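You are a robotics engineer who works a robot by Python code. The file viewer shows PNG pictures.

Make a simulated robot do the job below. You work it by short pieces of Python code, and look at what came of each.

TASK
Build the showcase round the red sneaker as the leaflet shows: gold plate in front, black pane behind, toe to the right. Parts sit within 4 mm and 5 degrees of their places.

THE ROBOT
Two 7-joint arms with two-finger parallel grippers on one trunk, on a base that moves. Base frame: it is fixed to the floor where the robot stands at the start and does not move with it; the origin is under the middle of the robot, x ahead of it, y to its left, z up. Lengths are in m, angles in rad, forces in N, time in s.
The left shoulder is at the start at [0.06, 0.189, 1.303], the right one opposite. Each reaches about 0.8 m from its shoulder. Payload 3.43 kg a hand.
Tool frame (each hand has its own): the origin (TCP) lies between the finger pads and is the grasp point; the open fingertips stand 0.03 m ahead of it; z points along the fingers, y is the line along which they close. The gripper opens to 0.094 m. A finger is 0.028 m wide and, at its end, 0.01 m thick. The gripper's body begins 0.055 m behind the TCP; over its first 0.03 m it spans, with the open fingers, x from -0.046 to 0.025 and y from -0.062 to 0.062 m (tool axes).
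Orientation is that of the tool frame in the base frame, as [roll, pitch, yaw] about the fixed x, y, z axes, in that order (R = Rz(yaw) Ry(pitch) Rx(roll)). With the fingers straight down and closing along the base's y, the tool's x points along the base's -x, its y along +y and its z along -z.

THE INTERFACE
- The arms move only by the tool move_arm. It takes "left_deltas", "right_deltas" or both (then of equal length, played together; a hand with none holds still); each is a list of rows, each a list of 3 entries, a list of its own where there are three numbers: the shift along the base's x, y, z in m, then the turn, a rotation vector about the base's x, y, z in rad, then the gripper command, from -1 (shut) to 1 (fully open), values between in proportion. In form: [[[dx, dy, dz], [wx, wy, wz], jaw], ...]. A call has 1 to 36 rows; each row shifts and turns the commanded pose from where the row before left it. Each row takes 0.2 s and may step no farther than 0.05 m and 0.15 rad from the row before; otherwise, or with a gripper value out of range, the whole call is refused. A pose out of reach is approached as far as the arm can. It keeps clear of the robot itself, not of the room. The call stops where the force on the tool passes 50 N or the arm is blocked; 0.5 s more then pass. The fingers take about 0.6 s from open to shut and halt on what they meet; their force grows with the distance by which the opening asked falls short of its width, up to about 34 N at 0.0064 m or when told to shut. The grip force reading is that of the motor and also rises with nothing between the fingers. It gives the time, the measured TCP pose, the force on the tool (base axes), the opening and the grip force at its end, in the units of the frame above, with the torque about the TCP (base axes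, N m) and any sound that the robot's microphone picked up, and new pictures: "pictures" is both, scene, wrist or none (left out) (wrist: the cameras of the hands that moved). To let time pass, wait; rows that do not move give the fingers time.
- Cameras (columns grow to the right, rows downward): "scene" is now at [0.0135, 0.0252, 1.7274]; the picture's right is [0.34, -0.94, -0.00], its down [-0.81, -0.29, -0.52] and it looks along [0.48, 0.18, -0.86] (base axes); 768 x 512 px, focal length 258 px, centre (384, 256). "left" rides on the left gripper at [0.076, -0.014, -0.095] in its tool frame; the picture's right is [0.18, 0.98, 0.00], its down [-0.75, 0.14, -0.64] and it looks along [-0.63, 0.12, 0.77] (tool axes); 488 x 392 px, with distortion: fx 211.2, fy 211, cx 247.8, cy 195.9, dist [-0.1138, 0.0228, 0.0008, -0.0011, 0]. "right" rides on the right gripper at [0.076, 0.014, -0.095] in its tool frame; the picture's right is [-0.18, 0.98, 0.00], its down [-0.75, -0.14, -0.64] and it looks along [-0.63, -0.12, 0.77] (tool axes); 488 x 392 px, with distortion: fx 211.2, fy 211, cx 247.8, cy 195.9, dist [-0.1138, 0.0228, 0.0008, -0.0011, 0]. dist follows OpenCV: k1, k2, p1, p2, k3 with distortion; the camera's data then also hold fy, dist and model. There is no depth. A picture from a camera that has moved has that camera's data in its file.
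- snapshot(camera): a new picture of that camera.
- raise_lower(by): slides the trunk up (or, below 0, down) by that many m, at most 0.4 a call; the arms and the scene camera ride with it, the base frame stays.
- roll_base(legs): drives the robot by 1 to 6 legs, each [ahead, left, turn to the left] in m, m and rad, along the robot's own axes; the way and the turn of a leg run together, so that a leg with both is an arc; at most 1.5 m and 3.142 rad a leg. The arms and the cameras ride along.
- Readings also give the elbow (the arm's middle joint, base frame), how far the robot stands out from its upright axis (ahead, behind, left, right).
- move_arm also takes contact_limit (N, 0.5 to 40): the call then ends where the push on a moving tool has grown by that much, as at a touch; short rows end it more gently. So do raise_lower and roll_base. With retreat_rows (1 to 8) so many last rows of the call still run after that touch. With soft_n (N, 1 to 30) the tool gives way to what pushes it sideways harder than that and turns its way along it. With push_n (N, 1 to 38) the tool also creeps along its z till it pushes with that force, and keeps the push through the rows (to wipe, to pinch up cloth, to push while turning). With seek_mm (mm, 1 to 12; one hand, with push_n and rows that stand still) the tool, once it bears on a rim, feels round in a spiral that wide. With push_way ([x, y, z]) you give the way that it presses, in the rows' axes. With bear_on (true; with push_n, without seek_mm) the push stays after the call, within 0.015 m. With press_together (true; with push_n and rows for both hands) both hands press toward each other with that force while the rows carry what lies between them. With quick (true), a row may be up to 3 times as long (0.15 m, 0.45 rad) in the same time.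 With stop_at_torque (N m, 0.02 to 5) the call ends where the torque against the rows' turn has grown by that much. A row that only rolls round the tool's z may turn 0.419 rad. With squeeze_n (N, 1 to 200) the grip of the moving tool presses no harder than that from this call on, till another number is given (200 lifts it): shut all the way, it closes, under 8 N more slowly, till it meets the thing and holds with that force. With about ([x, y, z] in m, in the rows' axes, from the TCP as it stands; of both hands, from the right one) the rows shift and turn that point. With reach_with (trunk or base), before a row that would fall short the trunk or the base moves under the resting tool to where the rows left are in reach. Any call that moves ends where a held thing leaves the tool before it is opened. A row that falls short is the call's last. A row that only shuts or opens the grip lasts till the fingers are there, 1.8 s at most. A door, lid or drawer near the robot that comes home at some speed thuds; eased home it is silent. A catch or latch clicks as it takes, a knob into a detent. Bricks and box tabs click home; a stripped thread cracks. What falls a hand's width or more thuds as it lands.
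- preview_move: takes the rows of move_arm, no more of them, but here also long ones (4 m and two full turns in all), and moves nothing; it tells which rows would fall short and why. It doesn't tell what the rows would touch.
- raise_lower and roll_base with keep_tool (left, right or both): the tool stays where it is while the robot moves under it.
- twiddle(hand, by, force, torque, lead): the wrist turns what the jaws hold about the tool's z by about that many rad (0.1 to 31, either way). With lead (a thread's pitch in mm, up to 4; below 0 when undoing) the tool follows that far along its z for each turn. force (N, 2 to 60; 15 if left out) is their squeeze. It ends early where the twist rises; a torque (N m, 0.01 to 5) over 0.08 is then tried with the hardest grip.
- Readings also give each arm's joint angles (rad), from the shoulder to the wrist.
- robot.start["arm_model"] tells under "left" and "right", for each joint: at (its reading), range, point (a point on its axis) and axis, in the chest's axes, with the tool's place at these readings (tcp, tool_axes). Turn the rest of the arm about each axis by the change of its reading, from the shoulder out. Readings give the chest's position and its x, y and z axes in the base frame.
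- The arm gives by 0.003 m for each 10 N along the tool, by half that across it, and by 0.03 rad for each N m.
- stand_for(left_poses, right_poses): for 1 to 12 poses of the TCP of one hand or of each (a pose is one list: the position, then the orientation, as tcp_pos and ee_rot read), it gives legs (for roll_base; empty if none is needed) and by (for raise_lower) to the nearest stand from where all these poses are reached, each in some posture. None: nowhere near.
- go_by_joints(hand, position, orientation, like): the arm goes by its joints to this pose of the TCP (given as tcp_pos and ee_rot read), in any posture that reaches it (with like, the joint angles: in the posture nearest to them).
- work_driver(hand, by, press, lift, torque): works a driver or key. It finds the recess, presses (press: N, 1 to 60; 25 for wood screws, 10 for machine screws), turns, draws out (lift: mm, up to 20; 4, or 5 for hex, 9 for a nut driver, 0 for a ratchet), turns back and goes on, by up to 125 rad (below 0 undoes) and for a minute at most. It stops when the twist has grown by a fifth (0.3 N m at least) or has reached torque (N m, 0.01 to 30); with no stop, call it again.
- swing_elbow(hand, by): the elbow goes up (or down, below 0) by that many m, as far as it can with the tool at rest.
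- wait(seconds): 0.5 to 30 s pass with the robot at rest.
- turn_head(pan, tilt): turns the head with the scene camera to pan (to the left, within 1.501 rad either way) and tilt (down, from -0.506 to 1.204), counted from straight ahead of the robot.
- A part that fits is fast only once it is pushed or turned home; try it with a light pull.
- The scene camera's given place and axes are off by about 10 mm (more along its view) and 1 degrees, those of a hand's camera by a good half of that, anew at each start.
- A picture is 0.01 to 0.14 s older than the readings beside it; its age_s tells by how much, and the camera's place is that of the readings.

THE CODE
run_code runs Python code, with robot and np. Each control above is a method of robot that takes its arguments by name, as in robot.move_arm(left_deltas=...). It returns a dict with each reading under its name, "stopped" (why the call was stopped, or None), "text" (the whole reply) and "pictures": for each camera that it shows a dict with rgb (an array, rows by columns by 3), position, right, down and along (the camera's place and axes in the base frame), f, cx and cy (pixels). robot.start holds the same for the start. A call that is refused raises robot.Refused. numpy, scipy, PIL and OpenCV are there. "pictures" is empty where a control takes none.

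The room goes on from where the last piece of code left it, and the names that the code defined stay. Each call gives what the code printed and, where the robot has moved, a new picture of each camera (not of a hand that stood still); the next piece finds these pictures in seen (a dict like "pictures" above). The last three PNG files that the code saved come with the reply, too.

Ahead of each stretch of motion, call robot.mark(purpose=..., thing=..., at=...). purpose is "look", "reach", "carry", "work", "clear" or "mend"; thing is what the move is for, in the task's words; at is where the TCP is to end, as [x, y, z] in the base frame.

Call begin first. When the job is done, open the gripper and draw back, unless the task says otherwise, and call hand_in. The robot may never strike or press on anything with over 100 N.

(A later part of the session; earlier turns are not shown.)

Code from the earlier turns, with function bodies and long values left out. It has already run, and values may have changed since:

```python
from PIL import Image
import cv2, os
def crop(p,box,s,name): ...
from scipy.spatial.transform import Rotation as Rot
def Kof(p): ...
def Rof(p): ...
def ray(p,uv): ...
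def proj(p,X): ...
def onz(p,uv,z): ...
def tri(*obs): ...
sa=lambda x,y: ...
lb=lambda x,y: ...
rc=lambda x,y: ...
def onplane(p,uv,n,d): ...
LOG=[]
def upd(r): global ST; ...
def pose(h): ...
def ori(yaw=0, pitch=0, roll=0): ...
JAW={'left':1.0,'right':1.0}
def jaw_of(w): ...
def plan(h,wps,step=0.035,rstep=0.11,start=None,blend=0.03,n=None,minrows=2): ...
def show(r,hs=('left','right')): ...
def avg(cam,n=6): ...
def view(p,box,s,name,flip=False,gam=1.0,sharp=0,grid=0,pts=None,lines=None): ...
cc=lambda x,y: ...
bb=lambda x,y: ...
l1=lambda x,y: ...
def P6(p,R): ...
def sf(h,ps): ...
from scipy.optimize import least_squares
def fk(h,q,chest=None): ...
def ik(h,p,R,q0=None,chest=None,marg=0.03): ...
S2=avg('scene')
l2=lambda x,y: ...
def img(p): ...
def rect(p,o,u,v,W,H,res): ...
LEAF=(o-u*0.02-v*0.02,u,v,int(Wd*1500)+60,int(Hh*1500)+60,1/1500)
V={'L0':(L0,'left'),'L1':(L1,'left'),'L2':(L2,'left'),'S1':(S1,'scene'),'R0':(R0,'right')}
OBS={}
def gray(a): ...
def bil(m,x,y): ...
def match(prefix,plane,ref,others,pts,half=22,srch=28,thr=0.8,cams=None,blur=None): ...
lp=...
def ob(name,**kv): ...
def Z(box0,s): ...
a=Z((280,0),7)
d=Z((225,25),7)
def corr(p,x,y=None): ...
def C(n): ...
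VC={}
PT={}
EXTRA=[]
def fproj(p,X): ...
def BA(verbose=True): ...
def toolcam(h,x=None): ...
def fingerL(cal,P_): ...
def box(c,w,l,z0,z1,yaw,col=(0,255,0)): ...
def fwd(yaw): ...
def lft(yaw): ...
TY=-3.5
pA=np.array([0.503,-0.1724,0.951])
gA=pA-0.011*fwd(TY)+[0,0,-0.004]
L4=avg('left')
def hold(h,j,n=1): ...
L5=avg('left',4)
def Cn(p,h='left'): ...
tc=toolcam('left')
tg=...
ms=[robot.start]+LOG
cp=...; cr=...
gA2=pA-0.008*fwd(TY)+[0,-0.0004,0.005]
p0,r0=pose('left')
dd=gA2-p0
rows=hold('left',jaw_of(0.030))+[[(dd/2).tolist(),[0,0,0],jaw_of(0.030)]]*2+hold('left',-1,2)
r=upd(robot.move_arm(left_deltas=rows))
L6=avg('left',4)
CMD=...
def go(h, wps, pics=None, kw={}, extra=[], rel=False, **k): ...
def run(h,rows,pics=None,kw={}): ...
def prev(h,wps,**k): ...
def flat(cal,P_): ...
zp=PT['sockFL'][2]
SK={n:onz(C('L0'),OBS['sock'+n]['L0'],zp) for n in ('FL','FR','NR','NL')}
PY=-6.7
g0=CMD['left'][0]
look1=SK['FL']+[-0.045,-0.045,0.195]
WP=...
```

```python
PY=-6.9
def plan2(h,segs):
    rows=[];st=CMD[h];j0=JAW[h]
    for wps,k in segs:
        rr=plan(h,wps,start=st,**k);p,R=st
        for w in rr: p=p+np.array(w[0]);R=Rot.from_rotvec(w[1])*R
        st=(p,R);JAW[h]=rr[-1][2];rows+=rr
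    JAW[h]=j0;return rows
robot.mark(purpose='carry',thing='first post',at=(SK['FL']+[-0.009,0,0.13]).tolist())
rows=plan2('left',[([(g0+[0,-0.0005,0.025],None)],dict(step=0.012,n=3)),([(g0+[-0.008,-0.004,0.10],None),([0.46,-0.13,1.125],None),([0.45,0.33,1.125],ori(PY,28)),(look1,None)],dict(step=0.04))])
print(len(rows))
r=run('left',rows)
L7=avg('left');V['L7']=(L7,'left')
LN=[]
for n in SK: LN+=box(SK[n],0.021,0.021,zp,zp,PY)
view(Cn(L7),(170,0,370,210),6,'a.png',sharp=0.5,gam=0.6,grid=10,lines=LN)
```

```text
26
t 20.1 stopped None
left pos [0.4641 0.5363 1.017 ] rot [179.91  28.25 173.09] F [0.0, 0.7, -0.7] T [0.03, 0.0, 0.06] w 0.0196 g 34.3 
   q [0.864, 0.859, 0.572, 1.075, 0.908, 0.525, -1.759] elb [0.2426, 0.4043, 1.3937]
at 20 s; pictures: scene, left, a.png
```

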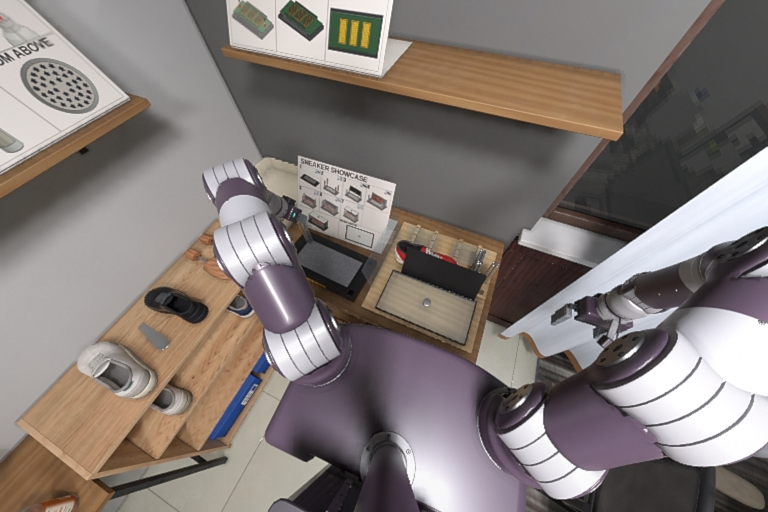

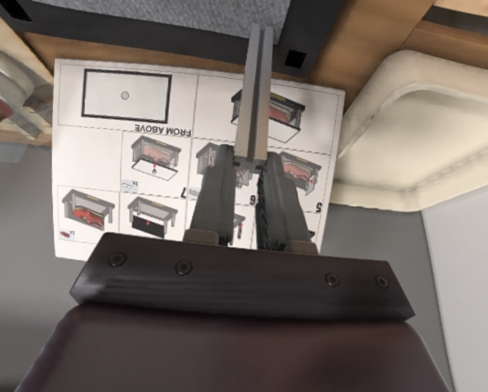

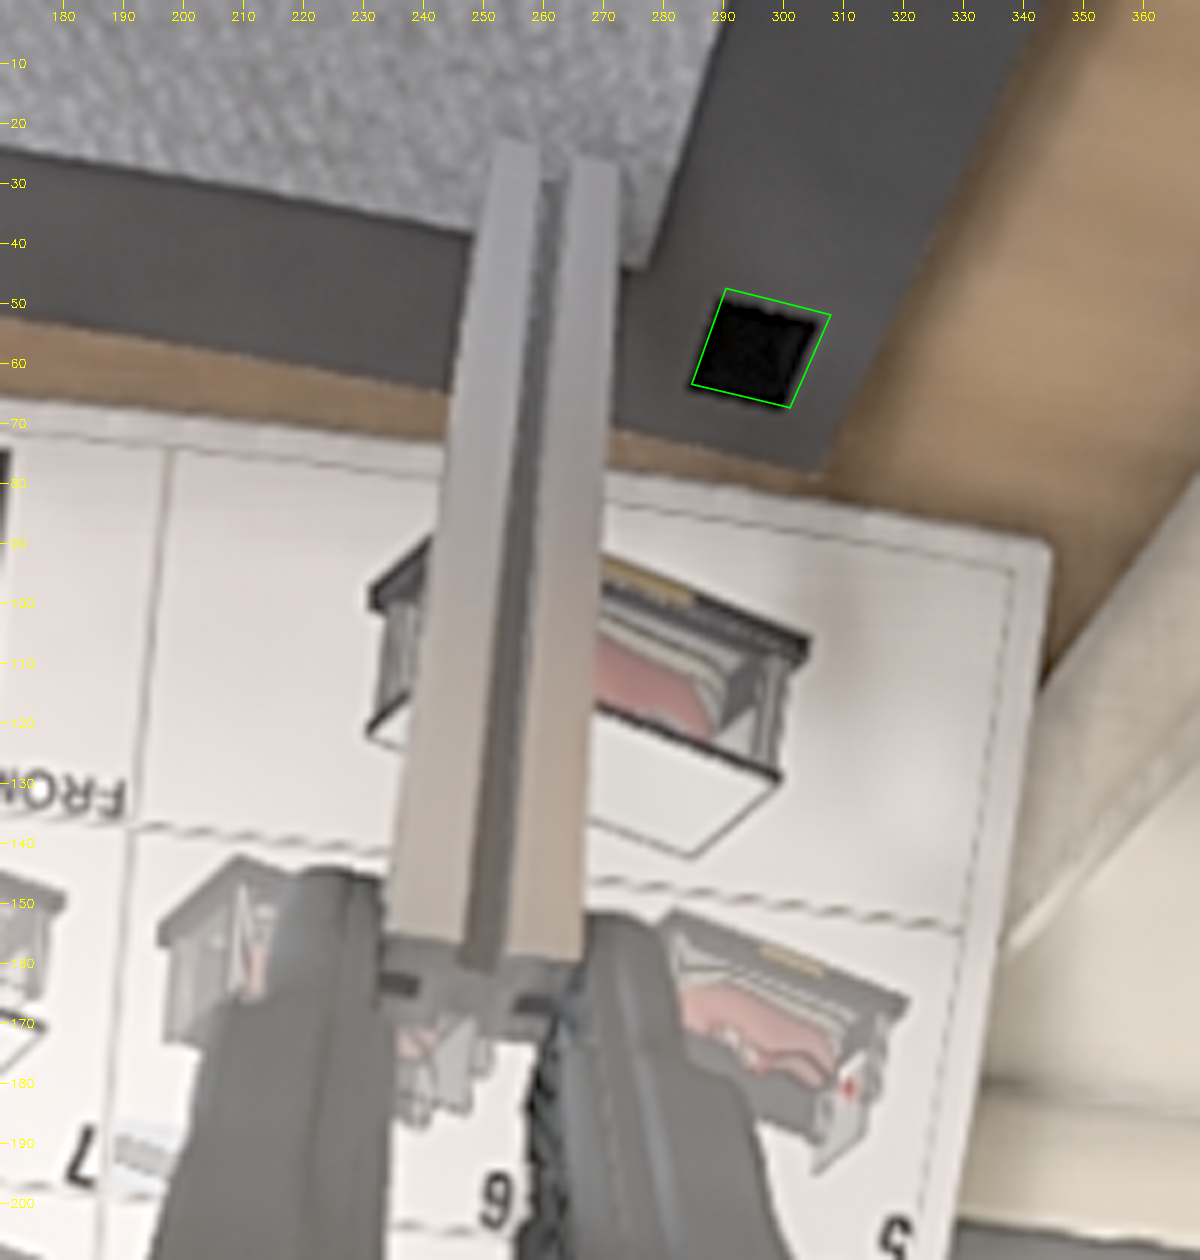

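```python
print(r['text'])
S7=avg('scene');R7=avg('right',4)
view(R7,(330,100,488,250),7,'a.png',sharp=0.5,gam=0.8,grid=10)
view(L7,(225,10,285,190),8,'b.png',sharp=0.5,gam=0.9,grid=5)
A_=np.clip(S2['f32'][200:360,350:520],0,255);B_=np.clip(S7['f32'][200:360,350:520],0,255)
Image.fromarray(np.hstack([A_,B_]).astype(np.uint8)).resize((340*4,160*4),Image.LANCZOS).save('c.png')
```

```text
time_s: 20.1
left_tcp_pos: [0.4641, 0.5363, 1.017]
left_ee_rot: [3.14, 0.493, 3.021]
left_contact_force: [0.0, 0.7, -0.7]
left_torque: [0.03, 0.0, 0.06]
left_width: 0.0196
left_grasp_force: 34.3
left_joint angles: [0.864, 0.859, 0.572, 1.075, 0.908, 0.525, -1.759]
left_elbow: [0.2426, 0.4043, 1.3937]
right_tcp_pos: [0.3658, -0.3752, 1.064]
right_ee_rot: [-3.139, -0.001, 3.14]
right_contact_force: [-0.8, -0.4, -0.3]
right_torque: [-0.01, -0.03, 0.02]
right_width: 0.0941
right_grasp_force: 0.1
right_joint angles: [0.55, 0.464, 0.51, 1.778, -0.002, 0.387, -0.55]
right_elbow: [0.2496, -0.3056, 1.5079]
left joints allow a turn about the tool's z of: [1.396, -4.887]
trunk travel left (down, up): [-0.875, 0.115]
robot x, y, heading: [0.0023, 0.0027, 0.003]
stands out: [0.492, 0.23, 0.592, 0.437]
chest position: [0.0012, 0.0009, 1.3051]
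chest axes: [[1.0, 0.0, -0.0016], [0.0, 1.0, -0.0006], [0.0016, 0.0006, 1.0]]
head pan, tilt: [0.347, 1.028]
at 20 s; pictures: a.png, b.png, c.png
```

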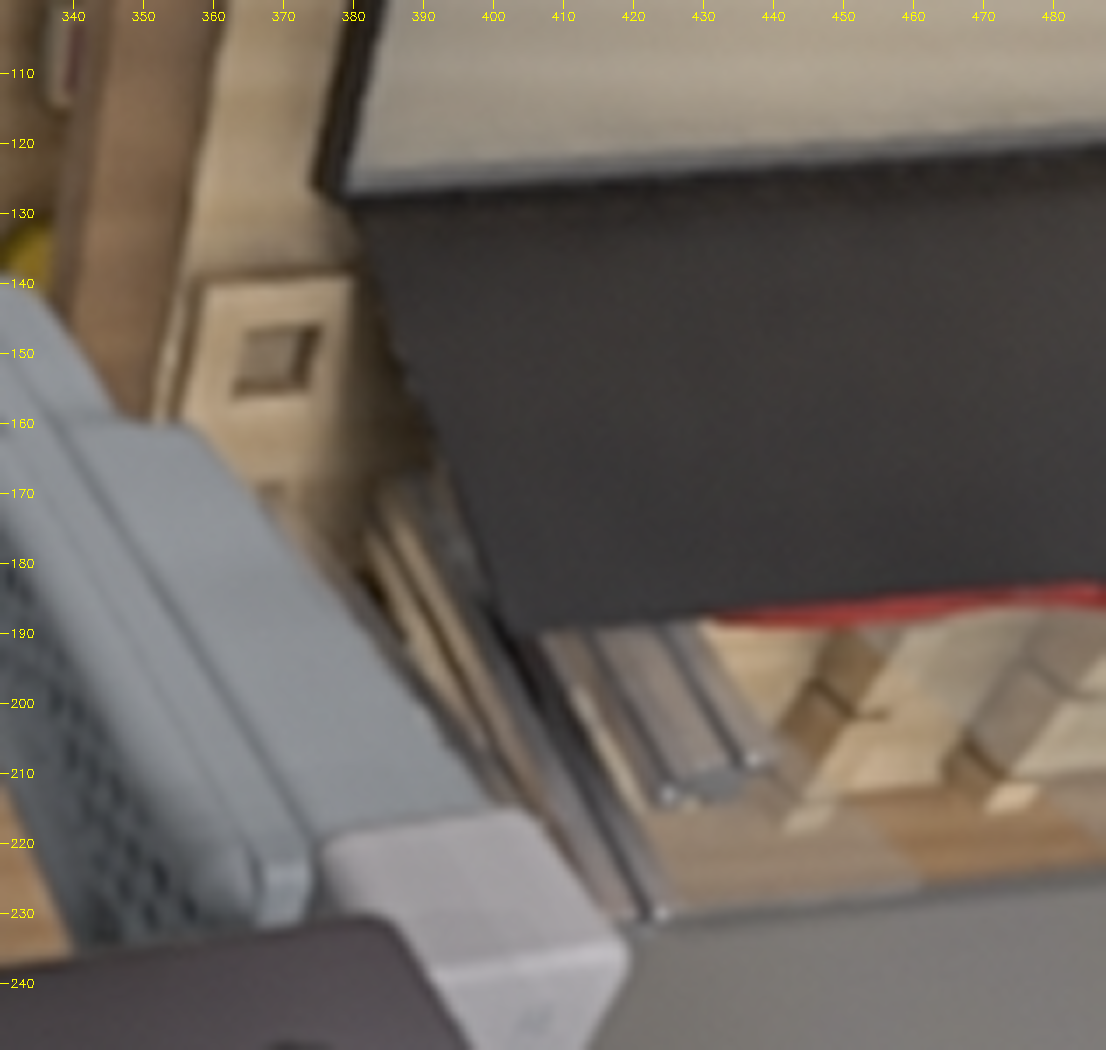

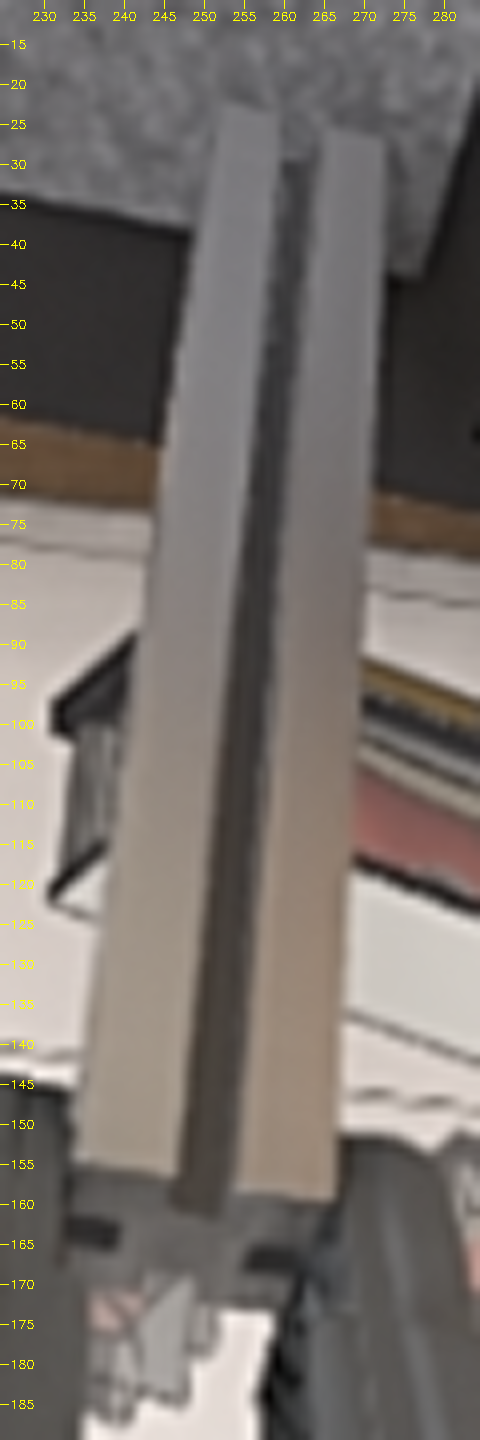

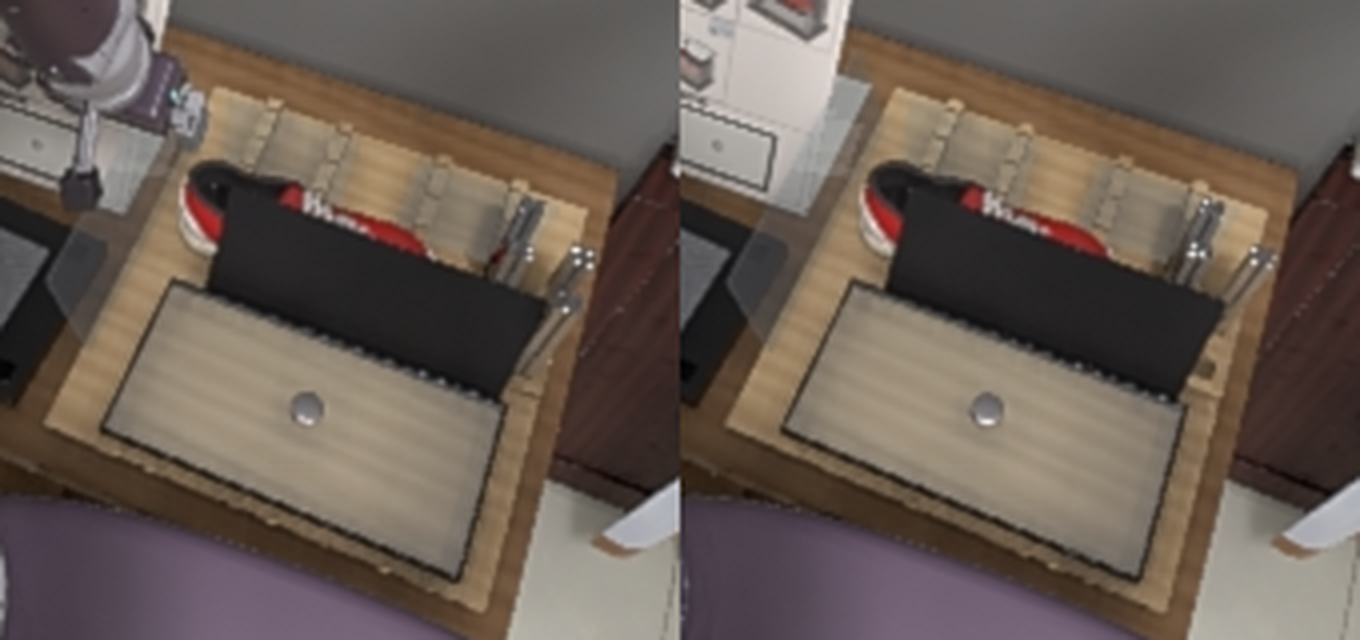

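```python
def fitpost(p,uv,L=None,w=0.02):
    # uv: top-front right(-y), top-front left(+y), bottom-front -y, bottom-front +y ; returns top centre, bottom centre, R, L
    def mod(x):
        R=Rot.from_rotvec(x[3:6]).as_matrix();LL=x[6] if L is None else L
        return x[:3]+np.array([[-w/2,-w/2,0],[-w/2,w/2,0],[-w/2,-w/2,-LL],[-w/2,w/2,-LL]])@R.T
    pp,RR=pose('left');yaw=np.arctan2(*RR.apply([0,1,0])[[1,0]])-np.pi/2
    def f(x): return np.r_[(fproj(p,mod(x))-np.array(uv)).ravel()/0.3,(x[5]-yaw)/0.02,(x[6]-0.14)/0.02]
    s=least_squares(f,np.r_[pp+[0.01,0,-0.01],0,0,yaw,0.14],x_scale=0.001);x=s.x
    sd=np.sqrt(np.diag(np.linalg.inv(s.jac.T@s.jac)));R=Rot.from_rotvec(x[3:6]);LL=x[6] if L is None else L
    print('top',x[:3],'bottom',x[:3]+R.apply([0,0,-LL]),'rot',np.degrees(x[3:6]),'L',LL,'sd',np.round(sd[:3]*1e3,1),np.round(np.degrees(sd[3:6]),1),round(sd[6]*1e3,1),'res',np.round(s.fun[:8]*.3,1))
    print(' in tool: top',RR.inv().apply(x[:3]-pp),' rel',x[:3]-pp)
    return x
uv7=[(233.7,154.7),(266.4,159.3),(252,22.2),(272.5,26.5)]
x=fitpost(Cn(L7),uv7);x=fitpost(Cn(L7),uv7,L=0.14)
L7b=avg('left',2);print(np.abs(L7b['f32']-L7['f32'])[10:190,225:285].mean())
view(Cn(S7,'scene'),(270,180,340,260),14,'a.png',sharp=0.5,gam=0.7,grid=5,lines=box(x[:3],0.02,0.02,x[2]-0.14,x[2],PY))
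```

```text
top [0.4724 0.5352 0.995 ] bottom [0.4758 0.5355 0.8428] rot [ 0.1884 -1.2872 -5.7781] L 0.15222954663629018 sd [1.4 0.2 1. ] [0.1 0.9 0.7] 4.5 res [ 0.1 -0.2 -0.   0.2 -0.1 -0.   0.   0. ]
 in tool: top [ 0.003  -0.0001  0.0233]  rel [ 0.0083 -0.0011 -0.022 ]
top [0.4732 0.5352 0.9941] bottom [0.4698 0.5354 0.8541] rot [ 0.0361  1.3822 -5.9292] L 0.14 sd [1.4 0.2 0.9] [0.1 0.4 0.7] 20.0 res [ 0.2 -0.2 -0.2  0.1 -0.6 -0.1  0.6  0.2]
 in tool: top [ 0.0028 -0.0001  0.0245]  rel [ 0.0091 -0.0011 -0.0229]
4.616636
at 20 s; pictures: a.png
```

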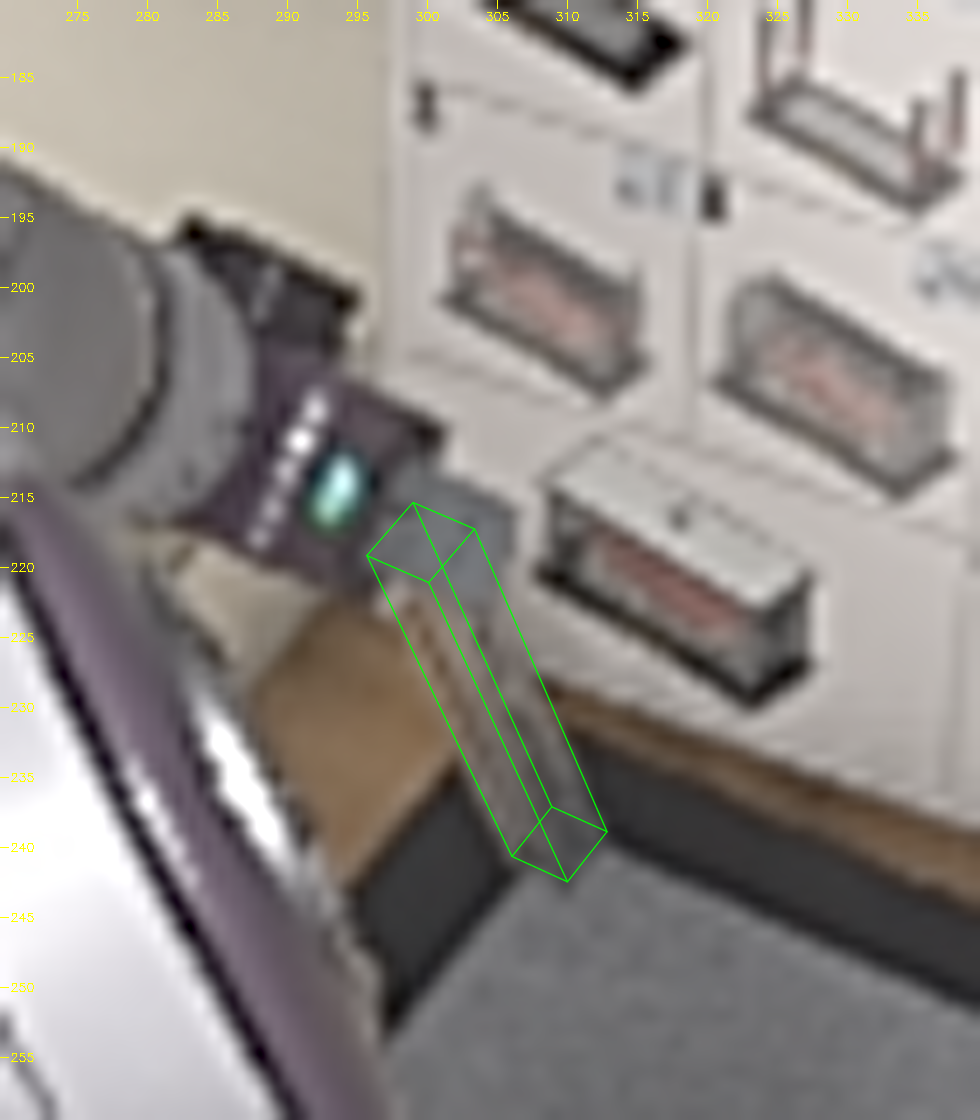

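```python
s=robot.snapshot(camera='left');print(s['text'],{k:v for k,v in s.items() if k not in('pictures','text')})
def prof(p): 
    g=gray(img(p));return g[148:166,237:244].mean(1)
for p in (L7,L7b,s['pictures']['left']): print(np.round(prof(p)))
print(sorted(os.listdir('pics')))
match('lf',LEAF,'L2',['L7'],lp,thr=0.88)
ob('sockFL',L7=(295.2,58.3));ob('matFL',L7=(277.4,44.7));ob('plFL',L7=(305.7,78.7))
view(L7,(0,0,130,150),7,'a.png',sharp=0.5,gam=0.6,grid=10)
view(L7,(275,40,320,85),20,'b.png',sharp=0,gam=0.45,grid=5)
```

```text
taken {'stopped': None, 'taken': ''}
[143. 142. 141. 141. 140. 140. 140. 129.  95.  80.  81.  83.  84.  84.  79.  72.  72.  75.]
[137. 136. 135. 135. 134. 134. 134. 123.  91.  76.  77.  79.  80.  81.  75.  69.  69.  72.]
[152. 152. 151. 151. 150. 150. 150. 138. 102.  86.  87.  89.  91.  91.  85.  77.  77.  81.]
['000_left.json', '000_left.png', '000_right.json', '000_right.png', '000_scene.json', '000_scene.png', '001_left.json', '001_left.png', '001_right.json', '001_right.png', '001_scene.json', '001_scene.png', '003_left.json', '003_left.png', '003_right.json', '003_right.png', '003_scene.json', '003_scene.png', '004_left.json', '004_left.png', '004_scene.json', '004_scene.png', '005_left.json', '005_left.png', '005_right.json', '005_right.png', '005_scene.json', '005_scene.png', '006_left.json', '006_left.png', '007_left.json', '007_left.png', '008_left.json', '008_left.png', '009_left.json', '009_left.png', '010_left.json', '010_left.png', '011_left.json', '011_left.png', '012_scene.json', '012_scene.png', '013_scene.json', '013_scene.png', '014_scene.json', '014_scene.png', '015_scene.json', '015_scene.png', '016_scene.json', '016_scene.png', '017_scene.json', '017_scene.png', '018_right.json', '018_right.png', '019_right.json', '019_right.png',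 '020_right.json', '020_right.png', '021_right.json', '021_right.png', '022_right.json', '022_right.png', '023_right.json', '023_right.png', '027_left.json', '027_left.png', '027_right.json', '027_right.png', '027_scene.json', '027_scene.png', '029_left.json', '029_left.png', '029_right.json', '029_right.png', '029_scene.json', '029_scene.png', '031_left.json', '031_left.png', '032_left.json', '032_left.png', '033_left.json', '033_left.png', '034_left.json', '034_left.png', '035_left.json', '035_left.png', '036_left.json', '036_left.png', '037_scene.json', '037_scene.png', '038_scene.json', '038_scene.png', '039_scene.json', '039_scene.png', '040_scene.json', '040_scene.png', '041_scene.json', '041_scene.png', '042_scene.json', '042_scene.png', '043_left.json', '043_left.png', '043_right.json', '043_right.png', '043_scene.json', '043_scene.png', '045_left.json', '045_left.png', '046_left.json', '046_left.png', '047_left.json', '047_left.png', '048_left.json', '048_left.png', '049_left.json', '049_left.png', '050_left.json', '050_left.png', '051_right.json', '051_right.png', '052_right.json', '052_right.png', '053_right.json', '053_right.png', '054_right.json', '054_right.png', '055_left.json', '055_left.png', '055_right.json', '055_right.png', '055_scene.json', '055_scene.png', '057_left.json', '057_left.png', '058_left.json', '058_left.png', '059_left.json', '059_left.png', '060_left.json', '060_left.png', '061_left.json', '061_left.png', '062_left.json', '062_left.png', '063_right.json', '063_right.png', '064_right.json', '064_right.png', '065_right.json', '065_right.png', '066_right.json', '066_right.png', '067_left.json', '067_left.png', '067_right.json', '067_right.png', '067_scene.json', '067_scene.png', '069_left.json', '069_left.png', '070_left.json', '070_left.png',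 '071_left.json', '071_left.png', '072_left.json', '072_left.png', '073_left.json', '073_left.png', '073_right.json', '073_right.png', '073_scene.json', '073_scene.png', '074_left.json', '074_left.png', '076_left.json', '076_left.png', '077_left.json', '077_left.png', '078_left.json', '078_left.png', '079_left.json', '079_left.png', '080_left.json', '080_left.png', '080_right.json', '080_right.png', '080_scene.json', '080_scene.png', '082_left.json', '082_left.png', '082_right.json', '082_right.png', '082_scene.json', '082_scene.png', '084_left.json', '084_left.png', '085_left.json', '085_left.png', '086_left.json', '086_left.png', '087_left.json', '087_left.png', '088_left.json', '088_left.png', '089_left.json', '089_left.png', '090_left.json', '090_left.png', '090_right.json', '090_right.png', '090_scene.json', '090_scene.png', '091_scene.json', '091_scene.png', '092_scene.json', '092_scene.png', '093_scene.json', '093_scene.png', '094_scene.json', '094_scene.png', '095_scene.json', '095_scene.png', '096_scene.json', '096_scene.png', '097_right.json', '097_right.png', '098_right.json', '098_right.png', '099_right.json', '099_right.png', '100_right.json', '100_right.png', '101_left.json', '101_left.png', '102_left.json', '102_left.png', '103_left.json', '103_left.png']
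L7 17
at 20 s; pictures: a.png, b.png
```

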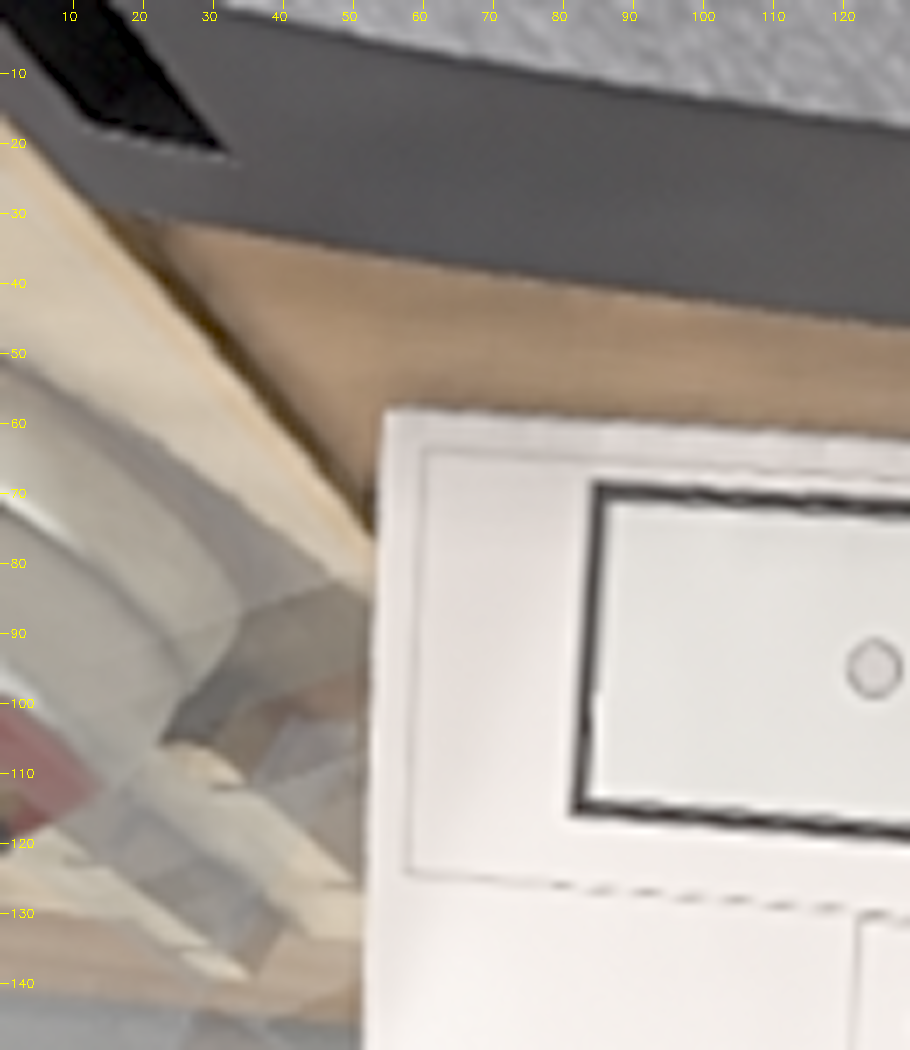

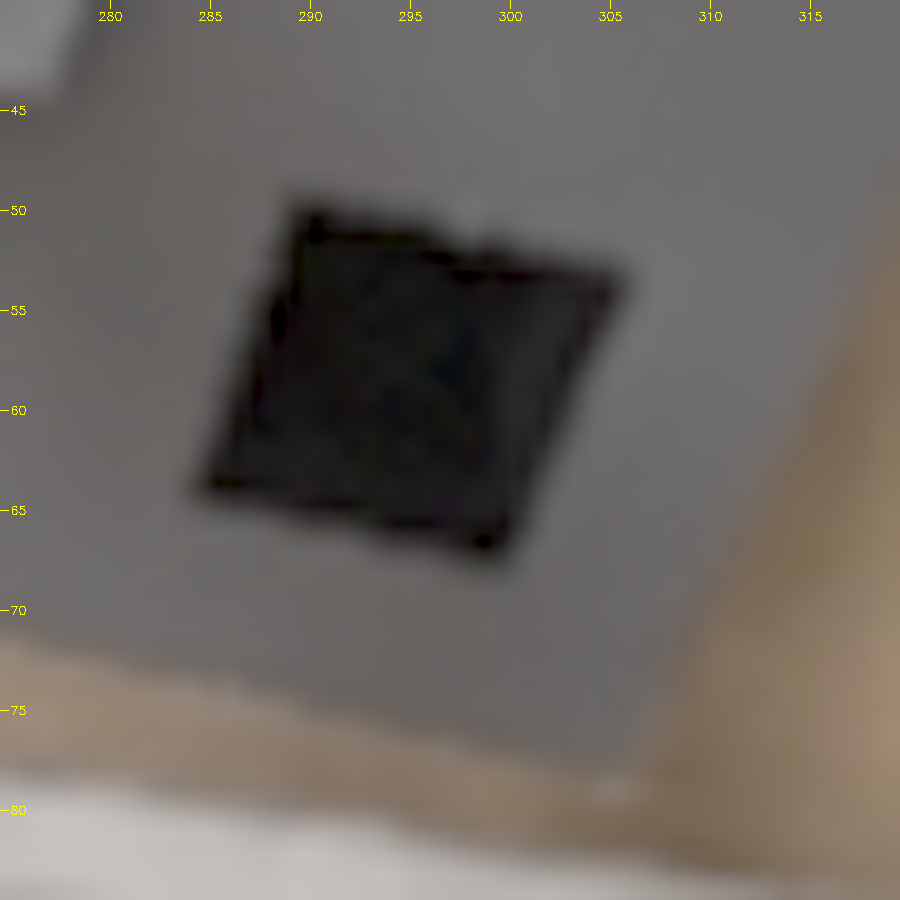

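```python
q=Z((275,40),20)
sc=[q(280,188),q(634,266),q(510,572),q(186,496)]
ob('sockFL',L7=tuple(np.mean(sc,0)));ob('plFL',L7=q(625,790))
ob('sockFRc',L7=(32.3,21),L0=d(160,790),L2=a(235,140) if False else (313.2,19.6))
def flat(cal,P_):
    z=np.array([P_[n][2] for n in ('sockFL','sockNR','sockFR','plFL','plFR','sockFRc')]);m=np.array([P_[n][2] for n in ('matFL','matFR','matNR')])
    return np.r_[(z-z.mean())/0.0005,(m-z.mean()-0.001)/0.001]
EXTRA[:]=[fingerL,flat]
BA(verbose=False)
zp=PT['sockFL'][2];print(zp,PT['sockFL'],PT['sockFRc'],PT['matFL'],VC['L7'])
E=onz(Cn(L7),sc,zp);print(E,E.mean(0),[round(np.linalg.norm(E[i]-E[(i+1)%4])*1e3,1) for i in range(4)])
E2=onz(Cn(L7),[(32.3,21),(13,17.5),q(510,572),q(186,496)],zp);print(E2,np.degrees(np.arctan2(*(E2[2]-E2[0])[[0,1]])),np.linalg.norm(E2[2]-E2[0]))
SK={n:onz(C('L0'),OBS['sock'+n]['L0'],zp) for n in ('FL','FR','NR','NL')};print(SK)
x=fitpost(Cn(L7),uv7,L=0.142)
```

```text
left mm [ 0.5 -2.   2.8] deg [-0.79  0.24  0.33] sd [0.3 0.9 0.8] [0.2  0.08 0.06]
right mm [ 1.7 -0.4  0.7] deg [-0.05  0.17 -0.17] sd [1.6 1.6 2. ] [0.28 0.19 0.2 ]
scene mm [ 1.6 -3.9 -1.8] deg [-0.19 -0.78  0.07] sd [3.  3.9 1.5] [0.24 0.17 0.1 ]
fpTF [0.6784 0.236  0.9264] sd [1.4 0.7 1.5] {'S1': [0.6, 0.1], 'L0': [-0.0, -0.1], 'L2': [0.1, 1.3], 'L3': [0.2, -1.0]}
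rms 0.5831327279934643
0.8227160076847259 [0.5099 0.5788 0.8227] [0.4825 0.2782 0.8225] [0.4952 0.5558 0.824 ] [-0.0001  0.     -0.0006  0.0006  0.0011 -0.0006]
[[0.4998 0.5691 0.8227]
 [0.5017 0.59   0.8227]
 [0.5223 0.588  0.8227]
 [0.5198 0.5674 0.8227]] [0.5109 0.5786 0.8227] [np.float64(21.1), np.float64(20.7), np.float64(20.7), np.float64(20.1)]
[[0.4839 0.2769 0.8227]
 [0.4823 0.2571 0.8227]
 [0.5223 0.588  0.8227]
 [0.5198 0.5674 0.8227]] 7.0433832597765775 0.3135204293013417
{'FL': array([0.51  , 0.5798, 0.8227]), 'FR': array([0.4715, 0.271 , 0.8227]), 'NR': array([0.3291, 0.2884, 0.8227]), 'NL': array([0.3656, 0.5964, 0.8227])}
top [0.4731 0.5352 0.9942] bottom [0.4709 0.5356 0.8522] rot [ 0.1155  0.9    -5.9181] L 0.142 sd [1.4 0.2 0.9] [0.1 0.4 0.7] 20.0 res [ 0.2 -0.2 -0.1  0.1 -0.5 -0.1  0.5  0.2]
 in tool: top [ 0.0028 -0.0001  0.0243]  rel [ 0.009  -0.0011 -0.0228]
at 20 s; pictures: none, as the robot has not moved
```

```python
PY=-7.0;zp=0.8227
sFL=np.array([0.5106,0.5787,zp])
p0,r0=pose('left');relB=np.array([0.4712,0.5355,0.852])-p0
t=sFL+[0,0,0.008]-relB
r=go('left',[(t,ori(PY,28.1))],rel=True,n=4)
L8=avg('left')
view(Cn(L8),(225,0,305,60),14,'a.png',sharp=0.3,gam=0.5,grid=5,lines=box(sFL,0.0207,0.0207,zp,zp,PY))
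view(L8,(215,130,285,190),14,'b.png',sharp=0.3,gam=0.8,grid=5)
print(t)
```

```text
t 21.6 stopped None
left pos [0.5034 0.5785 0.9972] rot [179.85  28.02 172.92] F [-1.2, 0.4, -1.2] T [-0.01, 0.03, 0.0] w 0.0196 g 34.2 
   q [0.857, 1.19, 0.321, 0.812, 0.7, 0.649, -1.511] elb [0.2651, 0.4204, 1.3379]
[0.5035 0.5795 0.9957]
at 22 s; pictures: scene, left, a.png, b.png
```

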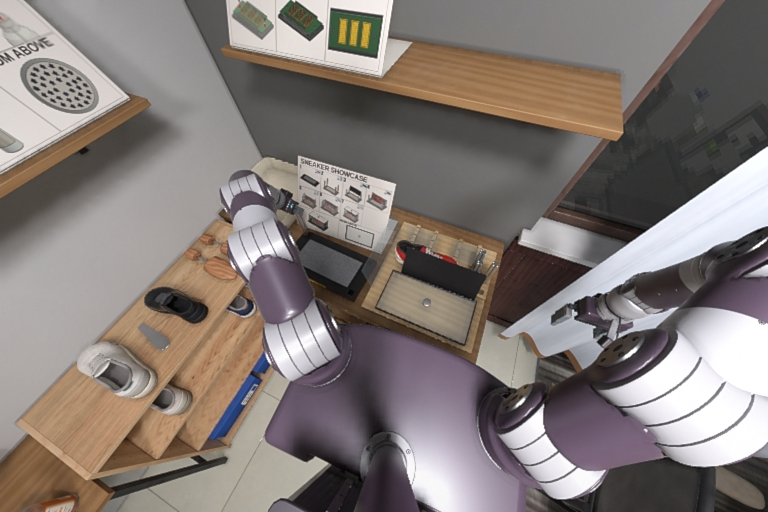

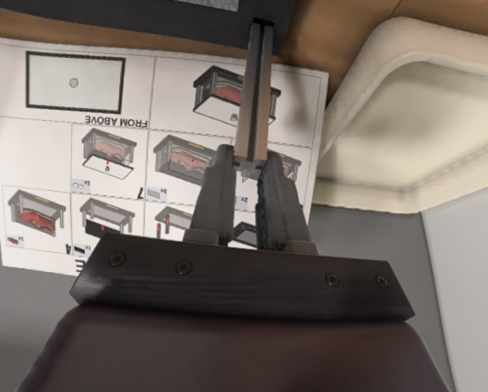

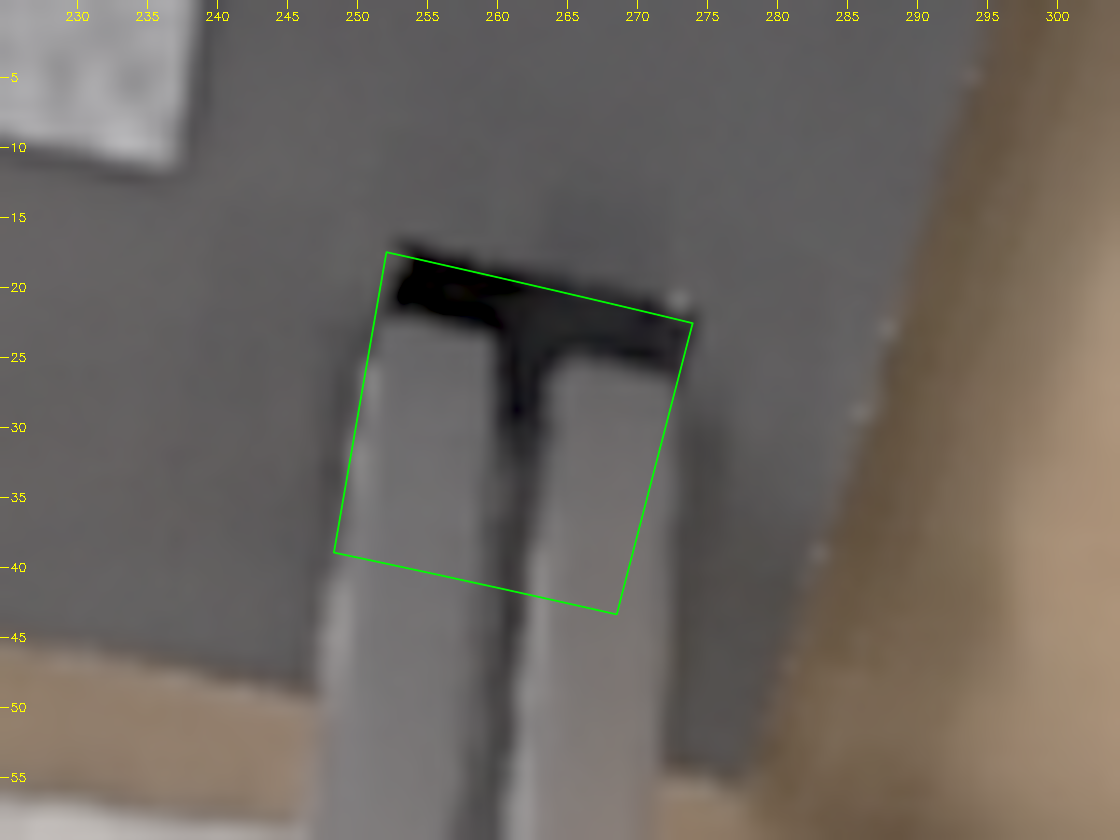

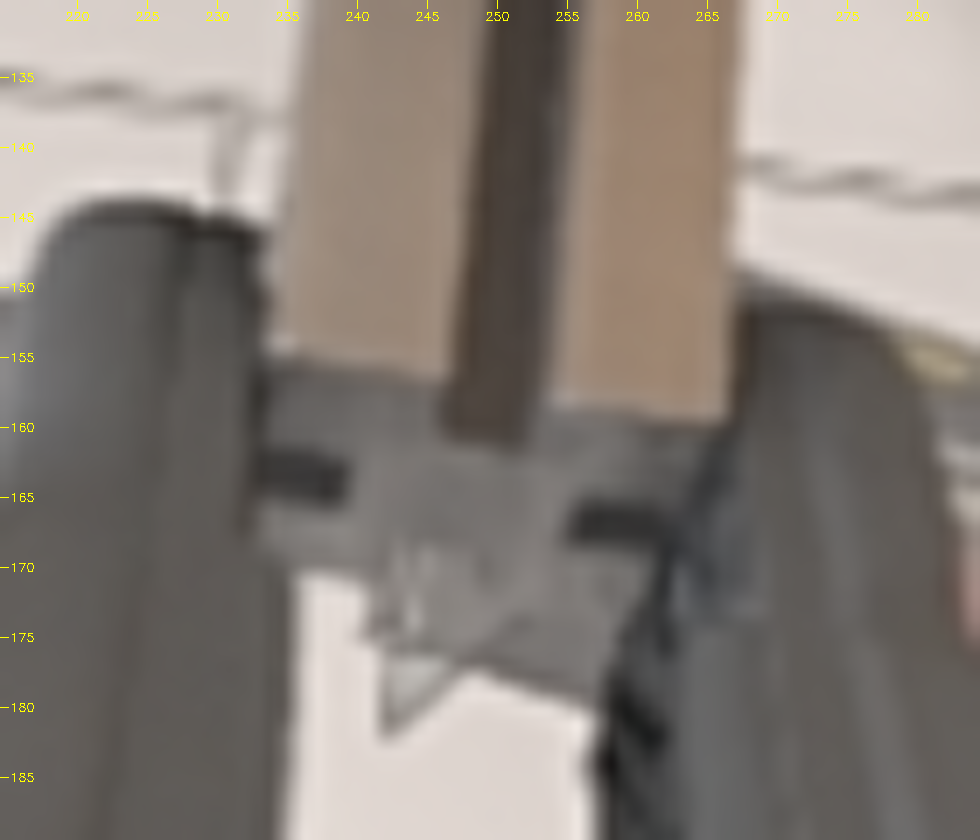

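```python
w=Z((225,0),14)
sf_=onz(Cn(L8),[w(393,238),w(700,315)],zp);print('socket front edge',sf_,sf_.mean(0))
for zb in (0.828,0.832,0.836): 
    e_=onz(Cn(L8),[w(380,312),w(678,375)],zb);print(zb,e_.mean(0),np.linalg.norm(e_[0]-e_[1]))
def down(h,dist,step,j=None,dxy=(0,0)):
    n=int(np.ceil(dist/step-1e-9));j=JAW[h] if j is None else j
    rows=[[[0,0,-dist/n],[0,0,0],float(j)] for i in range(n)];rows[0][0][0]+=dxy[0];rows[0][0][1]+=dxy[1];return rows
r=run('left',down('left',0.028,0.003,dxy=(0,0.0005)),kw=dict(contact_limit=6))
print(r['text'].split('\n')[:3])
L9=avg('left',4)
view(Cn(L9),(225,0,305,70),12,'a.png',sharp=0.3,gam=0.5,grid=5,lines=box(sFL,0.0207,0.0207,zp,zp,PY))
view(L9,(215,130,285,200),10,'b.png',sharp=0.3,gam=0.8,grid=5)
```

```text
socket front edge [[0.4982 0.5701 0.8227]
 [0.5011 0.5907 0.8227]] [0.4996 0.5804 0.8227]
0.828 [0.5013 0.5796 0.828 ] 0.01987033658695888
0.832 [0.4993 0.5795 0.832 ] 0.01949604604461832
0.836 [0.4973 0.5795 0.836 ] 0.01912175550227777
t 22.9 stopped stopped in row 4 (left hand): the force on the tool changed by as much as was asked; the commanded pose now lies on the row's line, as far along as the tool got
left pos [0.505  0.5798 0.9931] rot [179.91  28.07 172.92] F [0.5, 1.4, 0.5] T [0.03, -0.11, 0.03] w 0.0196 g 34.3 
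   q [0.859, 1.211, 0.314, 0.794, 0.7, 0.654, -1.51] elb [0.261, 0.4232, 1.3335]
['time_s: 22.9', 'left_tcp_pos: [0.505, 0.5798, 0.9931]', 'left_ee_rot: [3.14, 0.49, 3.018]']
at 23 s; pictures: scene, left, a.png, b.png
```

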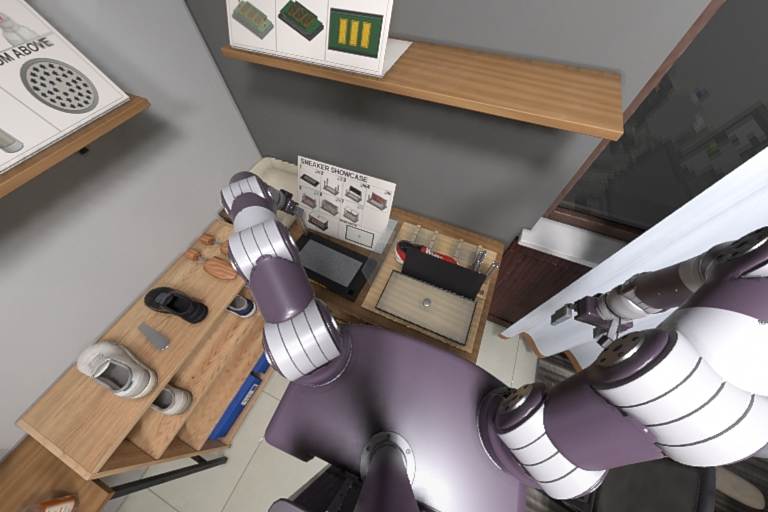

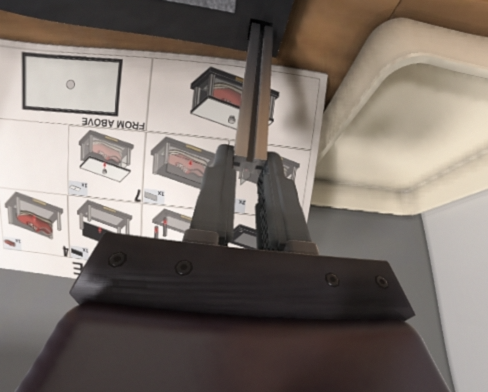

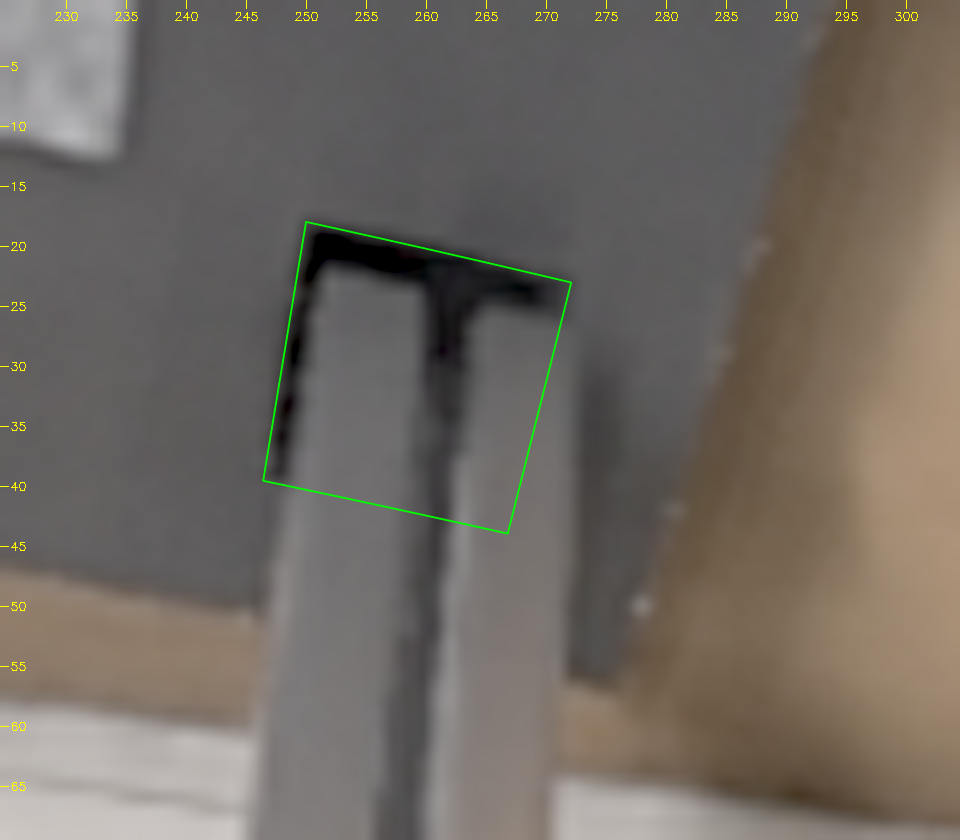

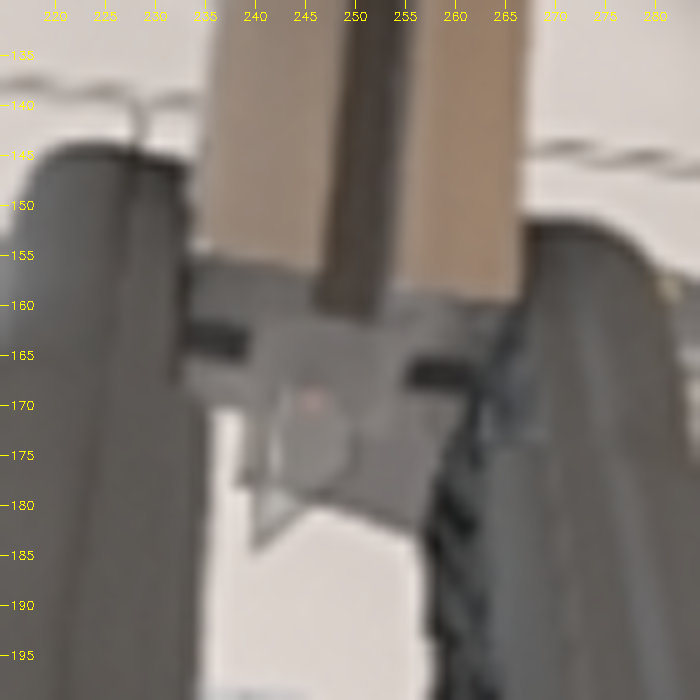

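```python
w=Z((225,0),12)
s_=onz(Cn(L9),[w(310,222),w(568,283)],zp).mean(0);e_=onz(Cn(L9),[w(324,266),w(570,320)],zp).mean(0)
print(s_,e_,s_+0.0004*fwd(PY)-e_)
dv=s_+0.0004*fwd(PY)-e_
r=run('left',[[[dv[0]/2,dv[1]/2,0.0002],[0,0,0],-1.]]*2)
L10=avg('left',4)
view(Cn(L10),(235,5,290,55),16,'a.png',sharp=0.3,gam=0.5,grid=5,lines=box(sFL,0.0207,0.0207,zp,zp,PY))
```

```text
[0.5004 0.58   0.8227] [0.5034 0.5809 0.8227] [-0.0025 -0.0009  0.    ]
t 23.8 stopped None
left pos [0.5022 0.5795 0.9907] rot [179.97  27.96 172.98] F [-0.4, -0.5, -0.9] T [-0.02, -0.01, 0.04] w 0.0196 g 34.3 
   q [0.86, 1.196, 0.328, 0.808, 0.707, 0.646, -1.524] elb [0.2623, 0.4211, 1.334]
at 24 s; pictures: scene, left, a.png
```

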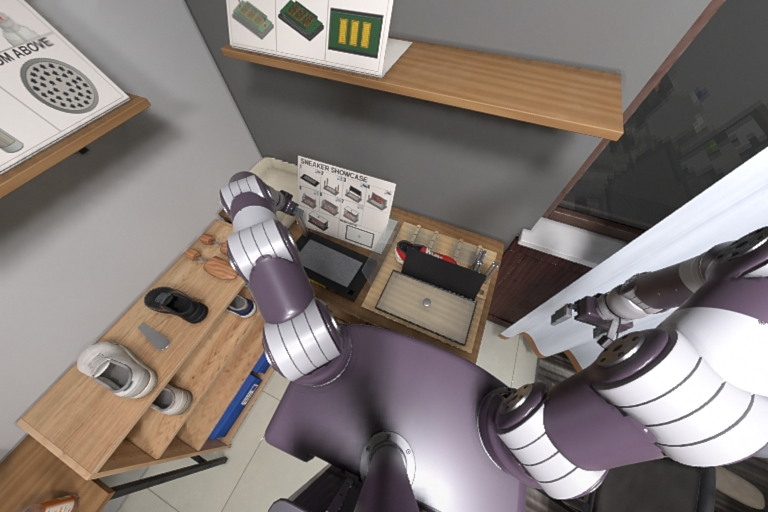

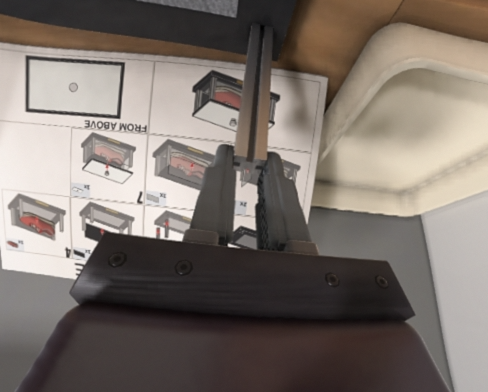

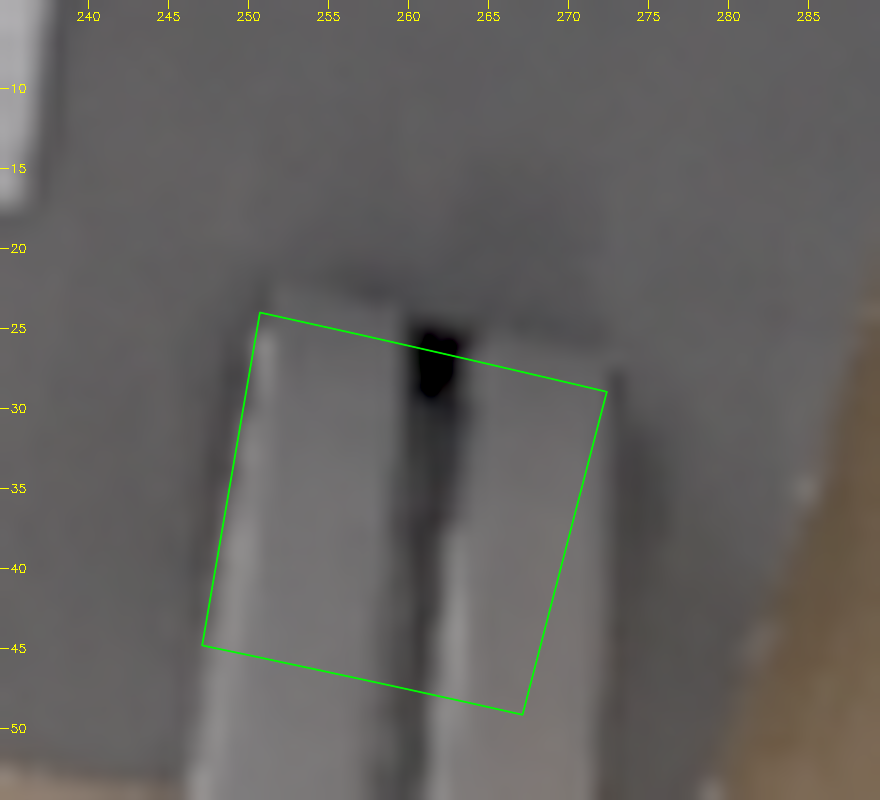

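```python
rows=[[[0.0011,-0.0001,-0.0003],[0,0,0],-1.]]+hold('left',-1,1)+down('left',0.022,0.002)
r=run('left',rows,kw=dict(contact_limit=6))
L11=avg('left',4)
view(Cn(L11),(235,5,290,65),14,'a.png',sharp=0.3,gam=0.5,grid=5,lines=box(sFL,0.0207,0.0207,zp,zp,PY))
view(L11,(215,130,285,200),10,'b.png',sharp=0.3,gam=0.8,grid=5)
```

```text
t 26.7 stopped None
left pos [0.5032 0.5793 0.9725] rot [179.97  27.96 172.98] F [0.0, 0.4, 3.7] T [-0.09, 0.04, -0.02] w 0.0196 g 34.1 
   q [0.86, 1.269, 0.309, 0.754, 0.707, 0.646, -1.522] elb [0.2598, 0.4248, 1.3155]
at 27 s; pictures: scene, left, a.png, b.png
```

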